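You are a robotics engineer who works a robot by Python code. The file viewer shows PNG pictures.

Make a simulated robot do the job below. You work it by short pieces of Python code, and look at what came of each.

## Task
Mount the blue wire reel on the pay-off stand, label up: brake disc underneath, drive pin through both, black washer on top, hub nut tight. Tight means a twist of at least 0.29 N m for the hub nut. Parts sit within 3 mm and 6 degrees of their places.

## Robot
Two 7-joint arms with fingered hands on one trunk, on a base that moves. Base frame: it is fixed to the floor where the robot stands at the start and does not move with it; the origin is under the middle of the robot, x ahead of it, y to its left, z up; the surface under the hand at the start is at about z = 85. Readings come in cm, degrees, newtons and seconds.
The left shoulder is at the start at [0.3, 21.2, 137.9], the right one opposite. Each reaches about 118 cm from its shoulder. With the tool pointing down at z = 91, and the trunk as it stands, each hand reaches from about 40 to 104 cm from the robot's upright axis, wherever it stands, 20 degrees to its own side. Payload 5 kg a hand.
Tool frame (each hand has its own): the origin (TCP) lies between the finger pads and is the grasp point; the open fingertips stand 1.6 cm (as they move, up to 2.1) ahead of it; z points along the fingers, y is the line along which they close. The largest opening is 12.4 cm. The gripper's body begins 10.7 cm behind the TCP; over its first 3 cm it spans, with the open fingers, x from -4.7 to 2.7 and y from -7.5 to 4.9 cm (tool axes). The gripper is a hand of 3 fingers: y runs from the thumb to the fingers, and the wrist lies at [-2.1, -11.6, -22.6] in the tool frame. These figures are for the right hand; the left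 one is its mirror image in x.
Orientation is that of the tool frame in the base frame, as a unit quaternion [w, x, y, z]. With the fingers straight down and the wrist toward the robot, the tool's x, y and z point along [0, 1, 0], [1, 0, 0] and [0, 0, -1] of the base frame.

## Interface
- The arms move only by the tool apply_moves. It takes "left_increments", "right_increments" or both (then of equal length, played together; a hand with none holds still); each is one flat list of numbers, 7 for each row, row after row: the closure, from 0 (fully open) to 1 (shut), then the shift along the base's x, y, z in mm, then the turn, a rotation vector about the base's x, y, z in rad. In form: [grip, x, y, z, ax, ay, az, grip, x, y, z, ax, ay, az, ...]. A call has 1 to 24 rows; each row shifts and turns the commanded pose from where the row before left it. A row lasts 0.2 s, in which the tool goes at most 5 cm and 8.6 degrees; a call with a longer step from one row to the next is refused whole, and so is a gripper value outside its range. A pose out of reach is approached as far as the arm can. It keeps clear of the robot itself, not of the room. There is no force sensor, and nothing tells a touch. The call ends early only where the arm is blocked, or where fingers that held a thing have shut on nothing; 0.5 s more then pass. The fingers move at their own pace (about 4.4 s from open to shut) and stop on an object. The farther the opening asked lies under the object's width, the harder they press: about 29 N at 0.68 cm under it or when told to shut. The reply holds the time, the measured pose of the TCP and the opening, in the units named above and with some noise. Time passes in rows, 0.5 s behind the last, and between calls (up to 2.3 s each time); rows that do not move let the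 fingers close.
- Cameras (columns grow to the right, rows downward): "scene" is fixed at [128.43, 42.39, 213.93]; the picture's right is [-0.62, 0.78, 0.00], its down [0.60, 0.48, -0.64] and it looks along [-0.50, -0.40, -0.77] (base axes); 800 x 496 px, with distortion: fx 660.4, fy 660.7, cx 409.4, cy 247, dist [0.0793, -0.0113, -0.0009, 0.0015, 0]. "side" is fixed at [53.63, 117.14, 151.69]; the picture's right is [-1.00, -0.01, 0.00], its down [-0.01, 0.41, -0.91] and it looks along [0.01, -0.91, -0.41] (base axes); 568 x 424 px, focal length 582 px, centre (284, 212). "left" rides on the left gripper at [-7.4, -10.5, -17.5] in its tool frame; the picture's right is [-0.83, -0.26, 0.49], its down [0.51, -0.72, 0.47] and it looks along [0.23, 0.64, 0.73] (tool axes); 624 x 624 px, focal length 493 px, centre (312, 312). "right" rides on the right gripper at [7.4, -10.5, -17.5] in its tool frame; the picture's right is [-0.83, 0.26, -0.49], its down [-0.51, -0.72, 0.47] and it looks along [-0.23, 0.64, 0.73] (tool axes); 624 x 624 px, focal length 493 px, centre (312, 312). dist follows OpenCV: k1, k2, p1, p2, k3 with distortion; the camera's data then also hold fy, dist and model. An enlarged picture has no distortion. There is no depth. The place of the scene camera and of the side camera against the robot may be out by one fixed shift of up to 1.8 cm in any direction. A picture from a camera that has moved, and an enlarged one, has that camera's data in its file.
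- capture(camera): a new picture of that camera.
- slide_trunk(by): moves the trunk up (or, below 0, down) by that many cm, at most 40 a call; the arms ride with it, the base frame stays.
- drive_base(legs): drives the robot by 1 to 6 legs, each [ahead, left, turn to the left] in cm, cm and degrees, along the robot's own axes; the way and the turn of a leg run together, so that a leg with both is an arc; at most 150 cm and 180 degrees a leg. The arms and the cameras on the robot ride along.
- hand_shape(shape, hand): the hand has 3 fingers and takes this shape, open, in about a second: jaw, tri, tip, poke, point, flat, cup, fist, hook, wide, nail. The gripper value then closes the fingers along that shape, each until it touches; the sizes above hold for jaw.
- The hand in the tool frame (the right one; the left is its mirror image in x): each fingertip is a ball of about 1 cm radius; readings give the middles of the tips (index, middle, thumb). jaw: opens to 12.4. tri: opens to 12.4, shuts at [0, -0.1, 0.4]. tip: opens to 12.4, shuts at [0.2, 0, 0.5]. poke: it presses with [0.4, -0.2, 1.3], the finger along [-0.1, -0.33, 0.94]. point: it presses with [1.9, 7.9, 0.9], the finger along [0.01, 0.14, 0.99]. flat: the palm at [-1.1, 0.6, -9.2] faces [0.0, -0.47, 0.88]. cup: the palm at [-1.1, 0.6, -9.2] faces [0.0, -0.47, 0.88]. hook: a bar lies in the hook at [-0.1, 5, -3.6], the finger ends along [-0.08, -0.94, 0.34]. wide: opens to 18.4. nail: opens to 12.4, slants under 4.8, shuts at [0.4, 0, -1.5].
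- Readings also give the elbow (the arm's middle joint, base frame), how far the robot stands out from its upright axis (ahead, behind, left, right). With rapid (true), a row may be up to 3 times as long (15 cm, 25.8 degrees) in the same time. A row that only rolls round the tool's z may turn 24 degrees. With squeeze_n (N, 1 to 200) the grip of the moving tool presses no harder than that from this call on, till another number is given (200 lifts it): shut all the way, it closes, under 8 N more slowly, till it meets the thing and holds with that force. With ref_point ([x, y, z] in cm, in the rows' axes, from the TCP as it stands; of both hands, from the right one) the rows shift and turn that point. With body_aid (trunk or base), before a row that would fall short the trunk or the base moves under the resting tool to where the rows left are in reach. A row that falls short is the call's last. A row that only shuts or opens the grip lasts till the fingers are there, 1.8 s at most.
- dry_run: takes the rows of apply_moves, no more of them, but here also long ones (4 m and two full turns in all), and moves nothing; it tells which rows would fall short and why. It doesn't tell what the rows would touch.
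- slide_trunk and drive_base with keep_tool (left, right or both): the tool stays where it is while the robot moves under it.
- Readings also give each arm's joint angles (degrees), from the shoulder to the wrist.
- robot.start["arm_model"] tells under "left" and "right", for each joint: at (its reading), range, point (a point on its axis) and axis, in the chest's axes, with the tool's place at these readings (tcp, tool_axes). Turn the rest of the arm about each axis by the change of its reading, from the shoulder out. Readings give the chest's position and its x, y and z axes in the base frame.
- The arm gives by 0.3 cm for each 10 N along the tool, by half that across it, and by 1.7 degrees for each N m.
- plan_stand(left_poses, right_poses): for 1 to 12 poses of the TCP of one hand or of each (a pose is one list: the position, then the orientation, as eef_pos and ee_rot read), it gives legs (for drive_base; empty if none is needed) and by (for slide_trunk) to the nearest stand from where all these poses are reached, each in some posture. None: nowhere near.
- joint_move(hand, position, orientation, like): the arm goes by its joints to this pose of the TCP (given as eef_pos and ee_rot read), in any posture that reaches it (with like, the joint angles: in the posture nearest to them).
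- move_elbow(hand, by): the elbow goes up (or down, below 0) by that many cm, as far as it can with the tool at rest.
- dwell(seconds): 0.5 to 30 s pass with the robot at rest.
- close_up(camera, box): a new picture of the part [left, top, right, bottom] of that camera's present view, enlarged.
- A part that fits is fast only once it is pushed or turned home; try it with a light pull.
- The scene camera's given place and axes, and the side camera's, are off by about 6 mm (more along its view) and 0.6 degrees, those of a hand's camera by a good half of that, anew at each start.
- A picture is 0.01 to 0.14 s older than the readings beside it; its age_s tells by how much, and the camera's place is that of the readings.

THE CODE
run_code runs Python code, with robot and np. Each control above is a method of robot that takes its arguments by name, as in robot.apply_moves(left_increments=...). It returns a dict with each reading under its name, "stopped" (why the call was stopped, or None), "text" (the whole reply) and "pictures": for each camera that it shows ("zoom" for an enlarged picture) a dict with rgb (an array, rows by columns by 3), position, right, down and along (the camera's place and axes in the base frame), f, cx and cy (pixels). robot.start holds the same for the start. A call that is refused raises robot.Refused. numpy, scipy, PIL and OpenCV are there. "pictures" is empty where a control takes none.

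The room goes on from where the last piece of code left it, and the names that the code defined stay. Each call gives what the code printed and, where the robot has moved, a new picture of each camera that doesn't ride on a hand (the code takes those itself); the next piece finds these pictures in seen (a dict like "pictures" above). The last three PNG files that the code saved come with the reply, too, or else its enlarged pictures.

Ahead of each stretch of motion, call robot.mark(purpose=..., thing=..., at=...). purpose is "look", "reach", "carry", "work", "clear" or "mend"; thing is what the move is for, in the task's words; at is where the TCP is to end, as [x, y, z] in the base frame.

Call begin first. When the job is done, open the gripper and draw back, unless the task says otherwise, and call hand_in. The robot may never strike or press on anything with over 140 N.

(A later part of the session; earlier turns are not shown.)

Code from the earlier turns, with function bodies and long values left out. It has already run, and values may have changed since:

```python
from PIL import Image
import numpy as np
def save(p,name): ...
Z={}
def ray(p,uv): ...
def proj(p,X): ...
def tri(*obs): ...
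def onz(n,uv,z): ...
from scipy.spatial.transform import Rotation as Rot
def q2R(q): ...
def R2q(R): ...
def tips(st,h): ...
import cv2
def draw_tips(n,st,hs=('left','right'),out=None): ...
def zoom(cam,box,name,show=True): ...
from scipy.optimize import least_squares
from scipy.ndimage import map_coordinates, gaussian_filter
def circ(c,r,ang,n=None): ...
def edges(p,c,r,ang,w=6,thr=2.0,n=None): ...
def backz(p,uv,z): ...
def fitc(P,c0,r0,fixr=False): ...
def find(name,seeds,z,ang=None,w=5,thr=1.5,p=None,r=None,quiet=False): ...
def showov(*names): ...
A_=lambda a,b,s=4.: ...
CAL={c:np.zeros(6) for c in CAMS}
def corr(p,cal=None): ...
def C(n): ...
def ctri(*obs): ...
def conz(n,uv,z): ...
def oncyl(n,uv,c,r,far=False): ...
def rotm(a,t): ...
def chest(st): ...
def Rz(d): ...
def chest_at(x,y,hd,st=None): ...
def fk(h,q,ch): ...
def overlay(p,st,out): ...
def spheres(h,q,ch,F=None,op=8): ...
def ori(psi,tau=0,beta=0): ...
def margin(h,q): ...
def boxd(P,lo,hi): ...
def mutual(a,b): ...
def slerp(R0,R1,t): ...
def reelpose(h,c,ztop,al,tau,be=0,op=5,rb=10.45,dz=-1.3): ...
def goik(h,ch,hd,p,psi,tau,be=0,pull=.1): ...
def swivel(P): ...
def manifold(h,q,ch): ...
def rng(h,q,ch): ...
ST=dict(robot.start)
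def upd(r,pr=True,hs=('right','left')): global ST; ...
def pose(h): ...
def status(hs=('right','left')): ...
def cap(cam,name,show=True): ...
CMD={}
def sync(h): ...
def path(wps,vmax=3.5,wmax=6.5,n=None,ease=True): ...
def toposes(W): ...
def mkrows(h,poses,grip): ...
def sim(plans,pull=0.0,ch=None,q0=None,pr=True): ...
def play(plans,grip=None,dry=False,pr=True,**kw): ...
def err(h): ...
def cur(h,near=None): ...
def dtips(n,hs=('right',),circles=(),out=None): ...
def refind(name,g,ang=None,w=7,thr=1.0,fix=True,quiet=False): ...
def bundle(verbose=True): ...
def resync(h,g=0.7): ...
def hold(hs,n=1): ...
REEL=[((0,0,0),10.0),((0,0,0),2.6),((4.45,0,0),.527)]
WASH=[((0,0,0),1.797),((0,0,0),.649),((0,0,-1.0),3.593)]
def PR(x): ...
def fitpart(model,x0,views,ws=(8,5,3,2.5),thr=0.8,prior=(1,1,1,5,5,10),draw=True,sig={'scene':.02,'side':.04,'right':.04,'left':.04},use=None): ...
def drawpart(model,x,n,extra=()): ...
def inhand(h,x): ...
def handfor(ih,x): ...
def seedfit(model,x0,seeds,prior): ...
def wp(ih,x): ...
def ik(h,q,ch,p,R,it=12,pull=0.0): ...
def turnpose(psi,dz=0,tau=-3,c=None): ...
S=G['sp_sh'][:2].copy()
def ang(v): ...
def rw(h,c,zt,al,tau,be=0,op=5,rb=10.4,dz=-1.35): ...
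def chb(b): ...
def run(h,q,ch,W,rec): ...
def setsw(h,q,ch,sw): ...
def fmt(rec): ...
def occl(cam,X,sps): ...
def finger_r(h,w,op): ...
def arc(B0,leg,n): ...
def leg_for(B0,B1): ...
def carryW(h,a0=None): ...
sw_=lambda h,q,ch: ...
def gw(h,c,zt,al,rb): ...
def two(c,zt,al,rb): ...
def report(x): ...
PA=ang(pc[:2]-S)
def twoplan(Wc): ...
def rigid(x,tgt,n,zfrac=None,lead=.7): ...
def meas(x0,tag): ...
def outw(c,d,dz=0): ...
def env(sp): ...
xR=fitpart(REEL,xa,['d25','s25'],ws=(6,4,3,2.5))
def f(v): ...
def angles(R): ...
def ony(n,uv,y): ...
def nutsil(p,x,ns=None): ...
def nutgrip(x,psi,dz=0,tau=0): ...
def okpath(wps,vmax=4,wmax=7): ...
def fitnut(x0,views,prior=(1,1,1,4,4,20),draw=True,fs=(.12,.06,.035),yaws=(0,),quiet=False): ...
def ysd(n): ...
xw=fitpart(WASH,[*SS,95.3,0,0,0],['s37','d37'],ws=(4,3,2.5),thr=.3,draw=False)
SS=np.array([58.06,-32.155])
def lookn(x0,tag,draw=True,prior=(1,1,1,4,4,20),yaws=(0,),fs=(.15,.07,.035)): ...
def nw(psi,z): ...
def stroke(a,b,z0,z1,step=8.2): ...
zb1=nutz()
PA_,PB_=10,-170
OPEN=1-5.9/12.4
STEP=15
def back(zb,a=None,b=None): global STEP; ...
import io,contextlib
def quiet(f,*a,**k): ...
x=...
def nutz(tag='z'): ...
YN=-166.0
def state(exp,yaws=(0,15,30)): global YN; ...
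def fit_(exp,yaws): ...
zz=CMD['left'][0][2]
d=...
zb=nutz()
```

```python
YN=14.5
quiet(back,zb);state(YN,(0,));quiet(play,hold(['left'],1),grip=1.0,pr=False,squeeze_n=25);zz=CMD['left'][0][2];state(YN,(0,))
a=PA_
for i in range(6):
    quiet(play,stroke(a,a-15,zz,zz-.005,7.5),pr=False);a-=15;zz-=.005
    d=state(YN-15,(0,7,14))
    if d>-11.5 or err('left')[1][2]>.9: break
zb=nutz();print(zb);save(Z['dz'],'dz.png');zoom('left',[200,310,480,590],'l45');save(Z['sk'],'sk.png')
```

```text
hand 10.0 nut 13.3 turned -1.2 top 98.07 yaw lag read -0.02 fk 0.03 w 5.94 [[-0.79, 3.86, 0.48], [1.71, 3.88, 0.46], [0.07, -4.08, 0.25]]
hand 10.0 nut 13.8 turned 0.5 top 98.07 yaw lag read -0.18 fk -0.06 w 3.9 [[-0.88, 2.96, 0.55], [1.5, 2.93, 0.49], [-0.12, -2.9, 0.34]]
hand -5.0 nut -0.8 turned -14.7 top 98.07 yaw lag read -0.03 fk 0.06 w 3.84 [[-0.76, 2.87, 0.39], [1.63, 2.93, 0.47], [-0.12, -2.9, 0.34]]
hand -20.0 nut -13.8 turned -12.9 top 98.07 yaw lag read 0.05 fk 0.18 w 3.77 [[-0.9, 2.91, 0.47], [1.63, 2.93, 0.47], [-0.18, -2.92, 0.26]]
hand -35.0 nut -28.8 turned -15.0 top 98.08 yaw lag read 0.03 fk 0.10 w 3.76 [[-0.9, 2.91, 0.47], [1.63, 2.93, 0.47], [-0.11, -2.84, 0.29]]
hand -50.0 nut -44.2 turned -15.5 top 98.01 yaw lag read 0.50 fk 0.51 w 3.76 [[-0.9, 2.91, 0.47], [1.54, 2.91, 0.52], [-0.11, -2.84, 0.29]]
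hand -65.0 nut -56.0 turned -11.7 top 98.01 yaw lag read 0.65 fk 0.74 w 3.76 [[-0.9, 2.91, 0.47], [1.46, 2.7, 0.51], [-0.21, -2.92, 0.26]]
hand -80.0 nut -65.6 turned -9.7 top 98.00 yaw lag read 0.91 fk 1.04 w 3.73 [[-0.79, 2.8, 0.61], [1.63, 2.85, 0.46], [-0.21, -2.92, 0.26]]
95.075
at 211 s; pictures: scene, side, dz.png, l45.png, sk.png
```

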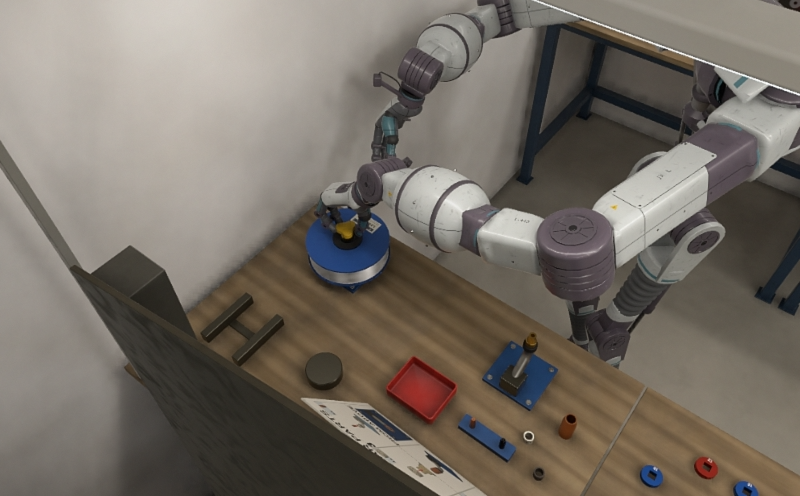

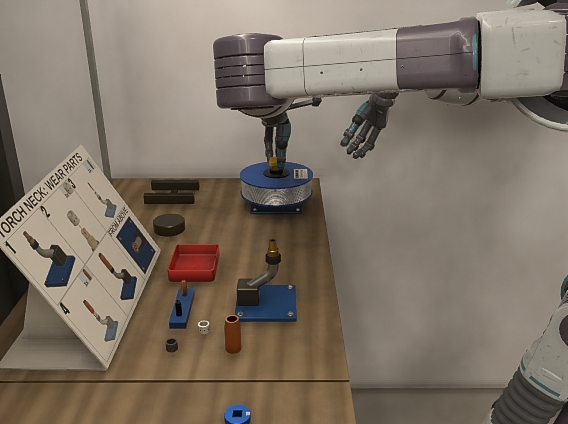

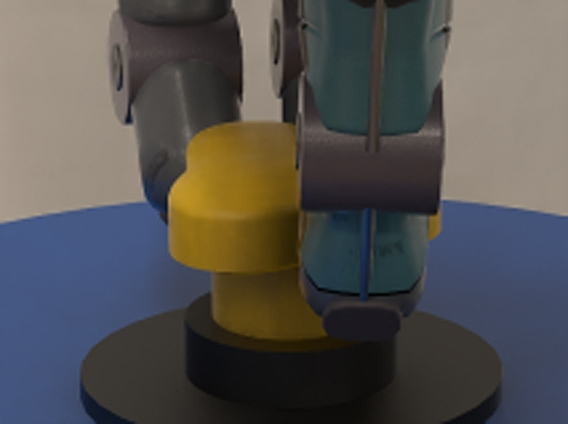

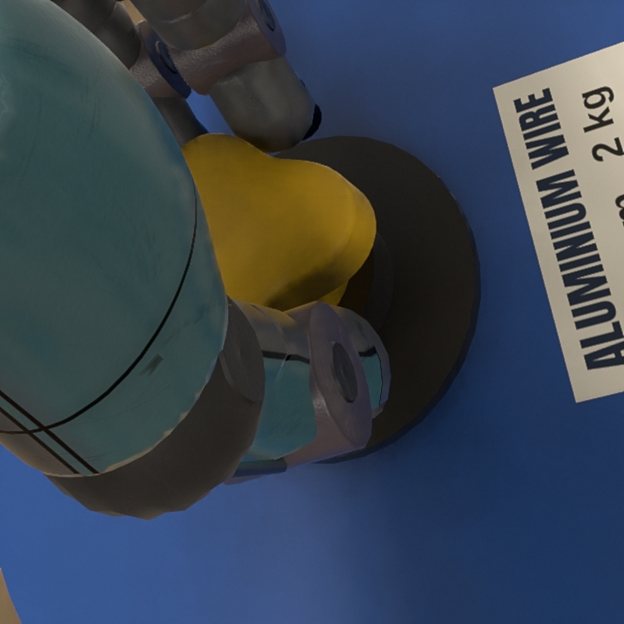

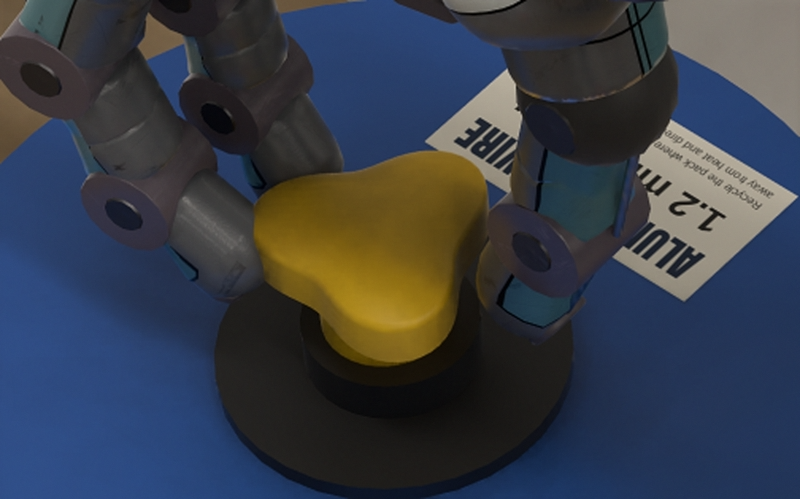

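```python
zoom('left',[400,320,624,544],'la',False)
robot.mark(purpose='clear',thing='hub nut',at=[56.,-12.,112.])
quiet(play,hold(['left'],1),grip=1-7/12.4,pr=False);state(YN,(0,7))
zoom('left',[400,320,624,544],'lb',False)
a_,b_=[cv2.cvtColor(Z[n]['rgb'],cv2.COLOR_RGB2GRAY) for n in('la','lb')]
pts=cv2.goodFeaturesToTrack(a_,150,.05,8);p2,ok,_=cv2.calcOpticalFlowPyrLK(a_,b_,pts,None);k=ok.ravel()==1
pa=C('la');X=backz(pa,pts[k,0]+.5,93.92)
s=least_squares(lambda v:(proj(corr(Z['la'],{'left':CAL['left']+v-1}),X)-p2[k,0]-.5).ravel(),np.ones(6),loss='soft_l1',f_scale=.5)
pb=corr(Z['la'],{'left':CAL['left']+s.x-1});Ba,Bb=[np.stack([p['right'],p['down'],p['along']],1) for p in(pa,pb)]
print('spring-back of the hand seen on the label',np.degrees(Rot.from_matrix(Bb@Ba.T).as_rotvec()).round(2),k.sum())
save(Z['sk'],'sk.png');save(Z['dk'],'dk.png')
```

```text
hand -80.0 nut -66.3 turned -0.6 top 98.01 yaw lag read -0.02 fk -0.03 w 6.7 [[-0.91, 4.38, 0.49], [1.65, 4.49, 0.54], [0.0, -4.62, 0.41]]
spring-back of the hand seen on the label [ 0.06 -0.02 -0.98] 150
at 212 s; pictures: scene, side, sk.png, dk.png
```

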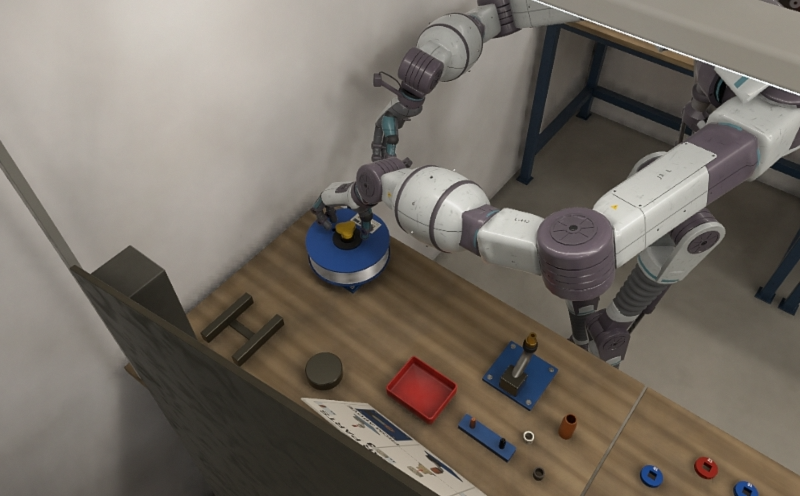

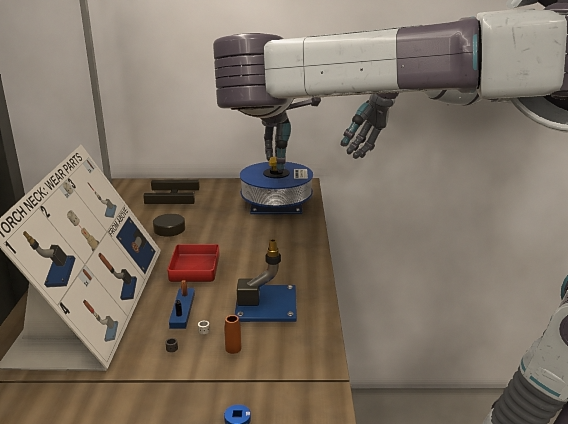

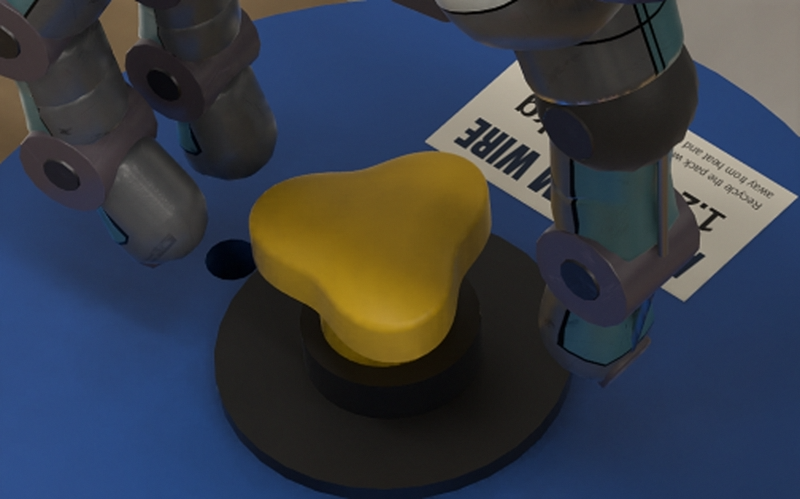

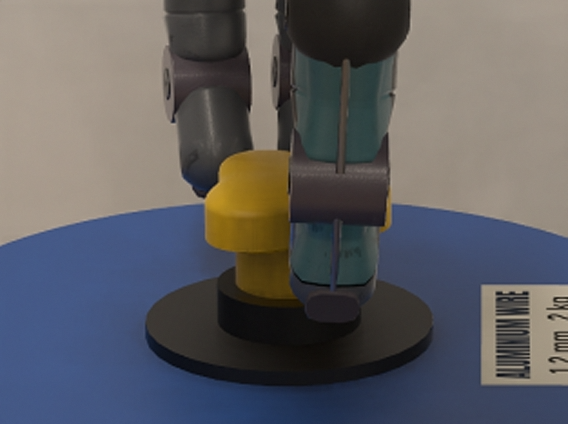

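```python
c0=cur('left')
W=okpath([c0,c0+[0,.3,5,0,0,0],[56,-12,112,-72,0,0]]);pl={'left':toposes(W)};sim(pl)
quiet(play,pl,grip=0.)
zoom('side',[228,148,328,222],'df',False);zoom('scene',[285,195,410,300],'sf',False)
print('stand axis',S,'pin angle',PA)
xR=fitpart(REEL,xR,['df','sf'],ws=(4,3,2.5),use={'df':[0],'sf':[0,2]},draw=False)
xw=fitpart(WASH,xw,['df','sf'],ws=(3,2.5),thr=.3,use={'df':[0,2],'sf':[0,2]},draw=False)
print('nut',fit_(YN,(0,)).round(2),nutz())
save(Z['df'],'df.png');save(Z['sf'],'sf.png')
now=robot.capture(camera='scene')['pictures']['scene']['rgb'];st0=robot.start['pictures']['scene']['rgb']
Image.fromarray(np.r_[st0[250:,150:],now[250:,150:]]).save('cmp.png')
```

```text
sim {'lreel': 12.3, 'l-err': -0.0} {'left': ([101.0, 53.0, -100.0, 118.0, 66.0, -53.0, 42.0], 96)}
t 214.8 base [0.73, 19.01, -39.1] out [71.6, 26.0, 65.2, 65.7] chest [-0.33, 19.95, 138.26]
left [ 55.95 -11.87 112.11] [-72.06  -0.21  -0.15] w 11.85 tips [[-0.89, 7.09, 0.37], [1.56, 7.08, 0.54], [-0.02, -7.22, 0.13]] q [100.7  52.8 -99.5 118.1  65.8 -53.1  41.3] elb [61.77, 43.29, 139.82] sw 96 {}
 err left [-0.05  0.13  0.11] [-0.24  0.08 -0.05]
stand axis [ 58.062 -32.187] pin angle -89.6893741018016
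fit [ 58.03 -32.08  93.88  -0.1    0.04 -90.06] [('df', 0, 81, 0.012), ('sf', 0, 72, 0.001), ('sf', 2, 20, 0.007)]
fit [ 58.03 -32.09  95.28  -0.07  -0.03   0.  ] [('df', 0, 65, 0.01), ('df', 2, 73, 0.005), ('sf', 0, 58, 0.002), ('sf', 2, 57, 0.002)]
nut [ 58.07 -32.14  98.04  -0.13  -0.04 -65.84] 95.29
at 215 s; pictures: scene, side, df.png, sf.png, cmp.png
```

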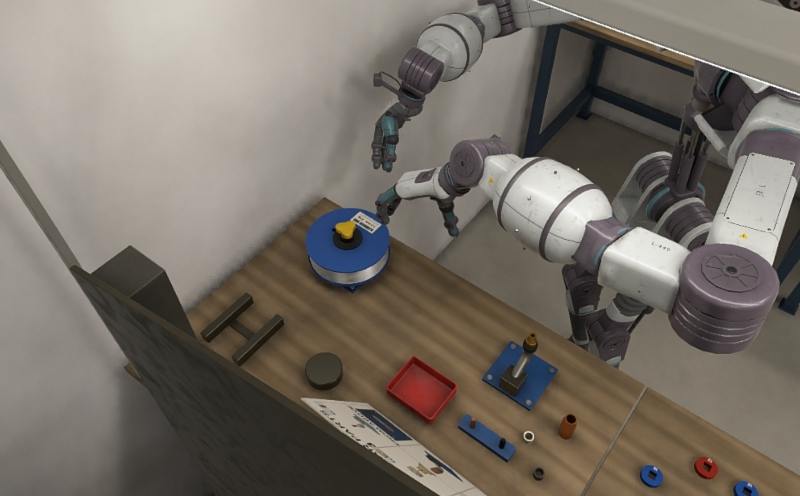

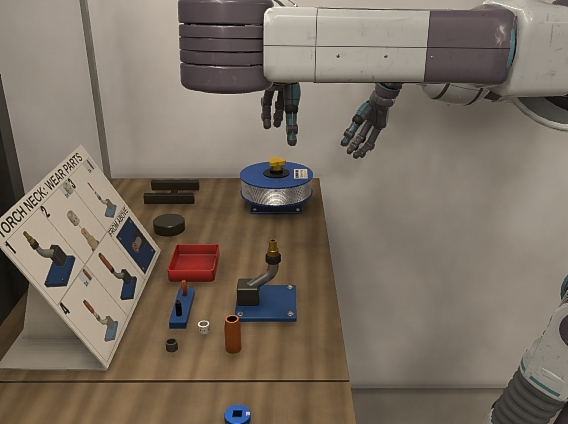

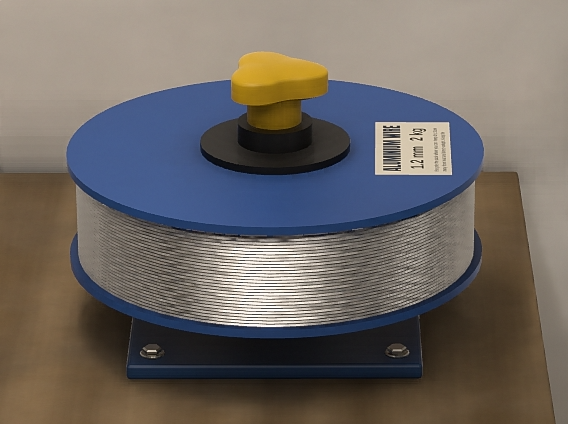

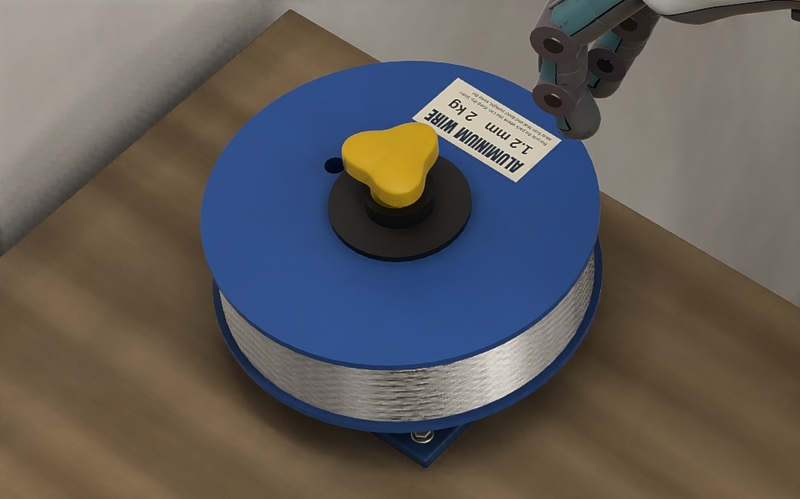

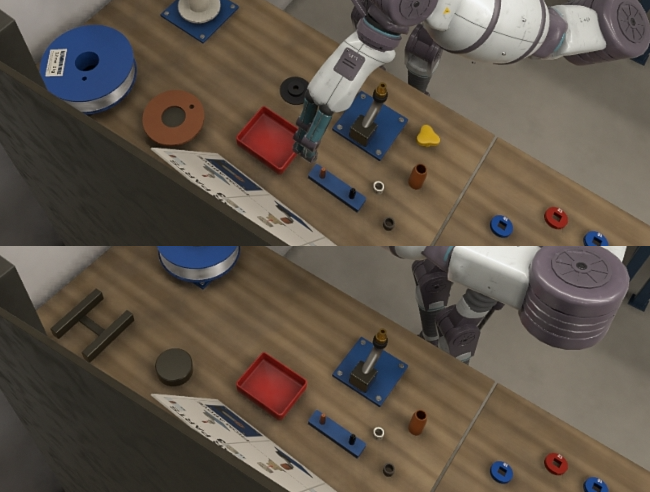

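Request:
hand_in()

```text
Handed in.
```

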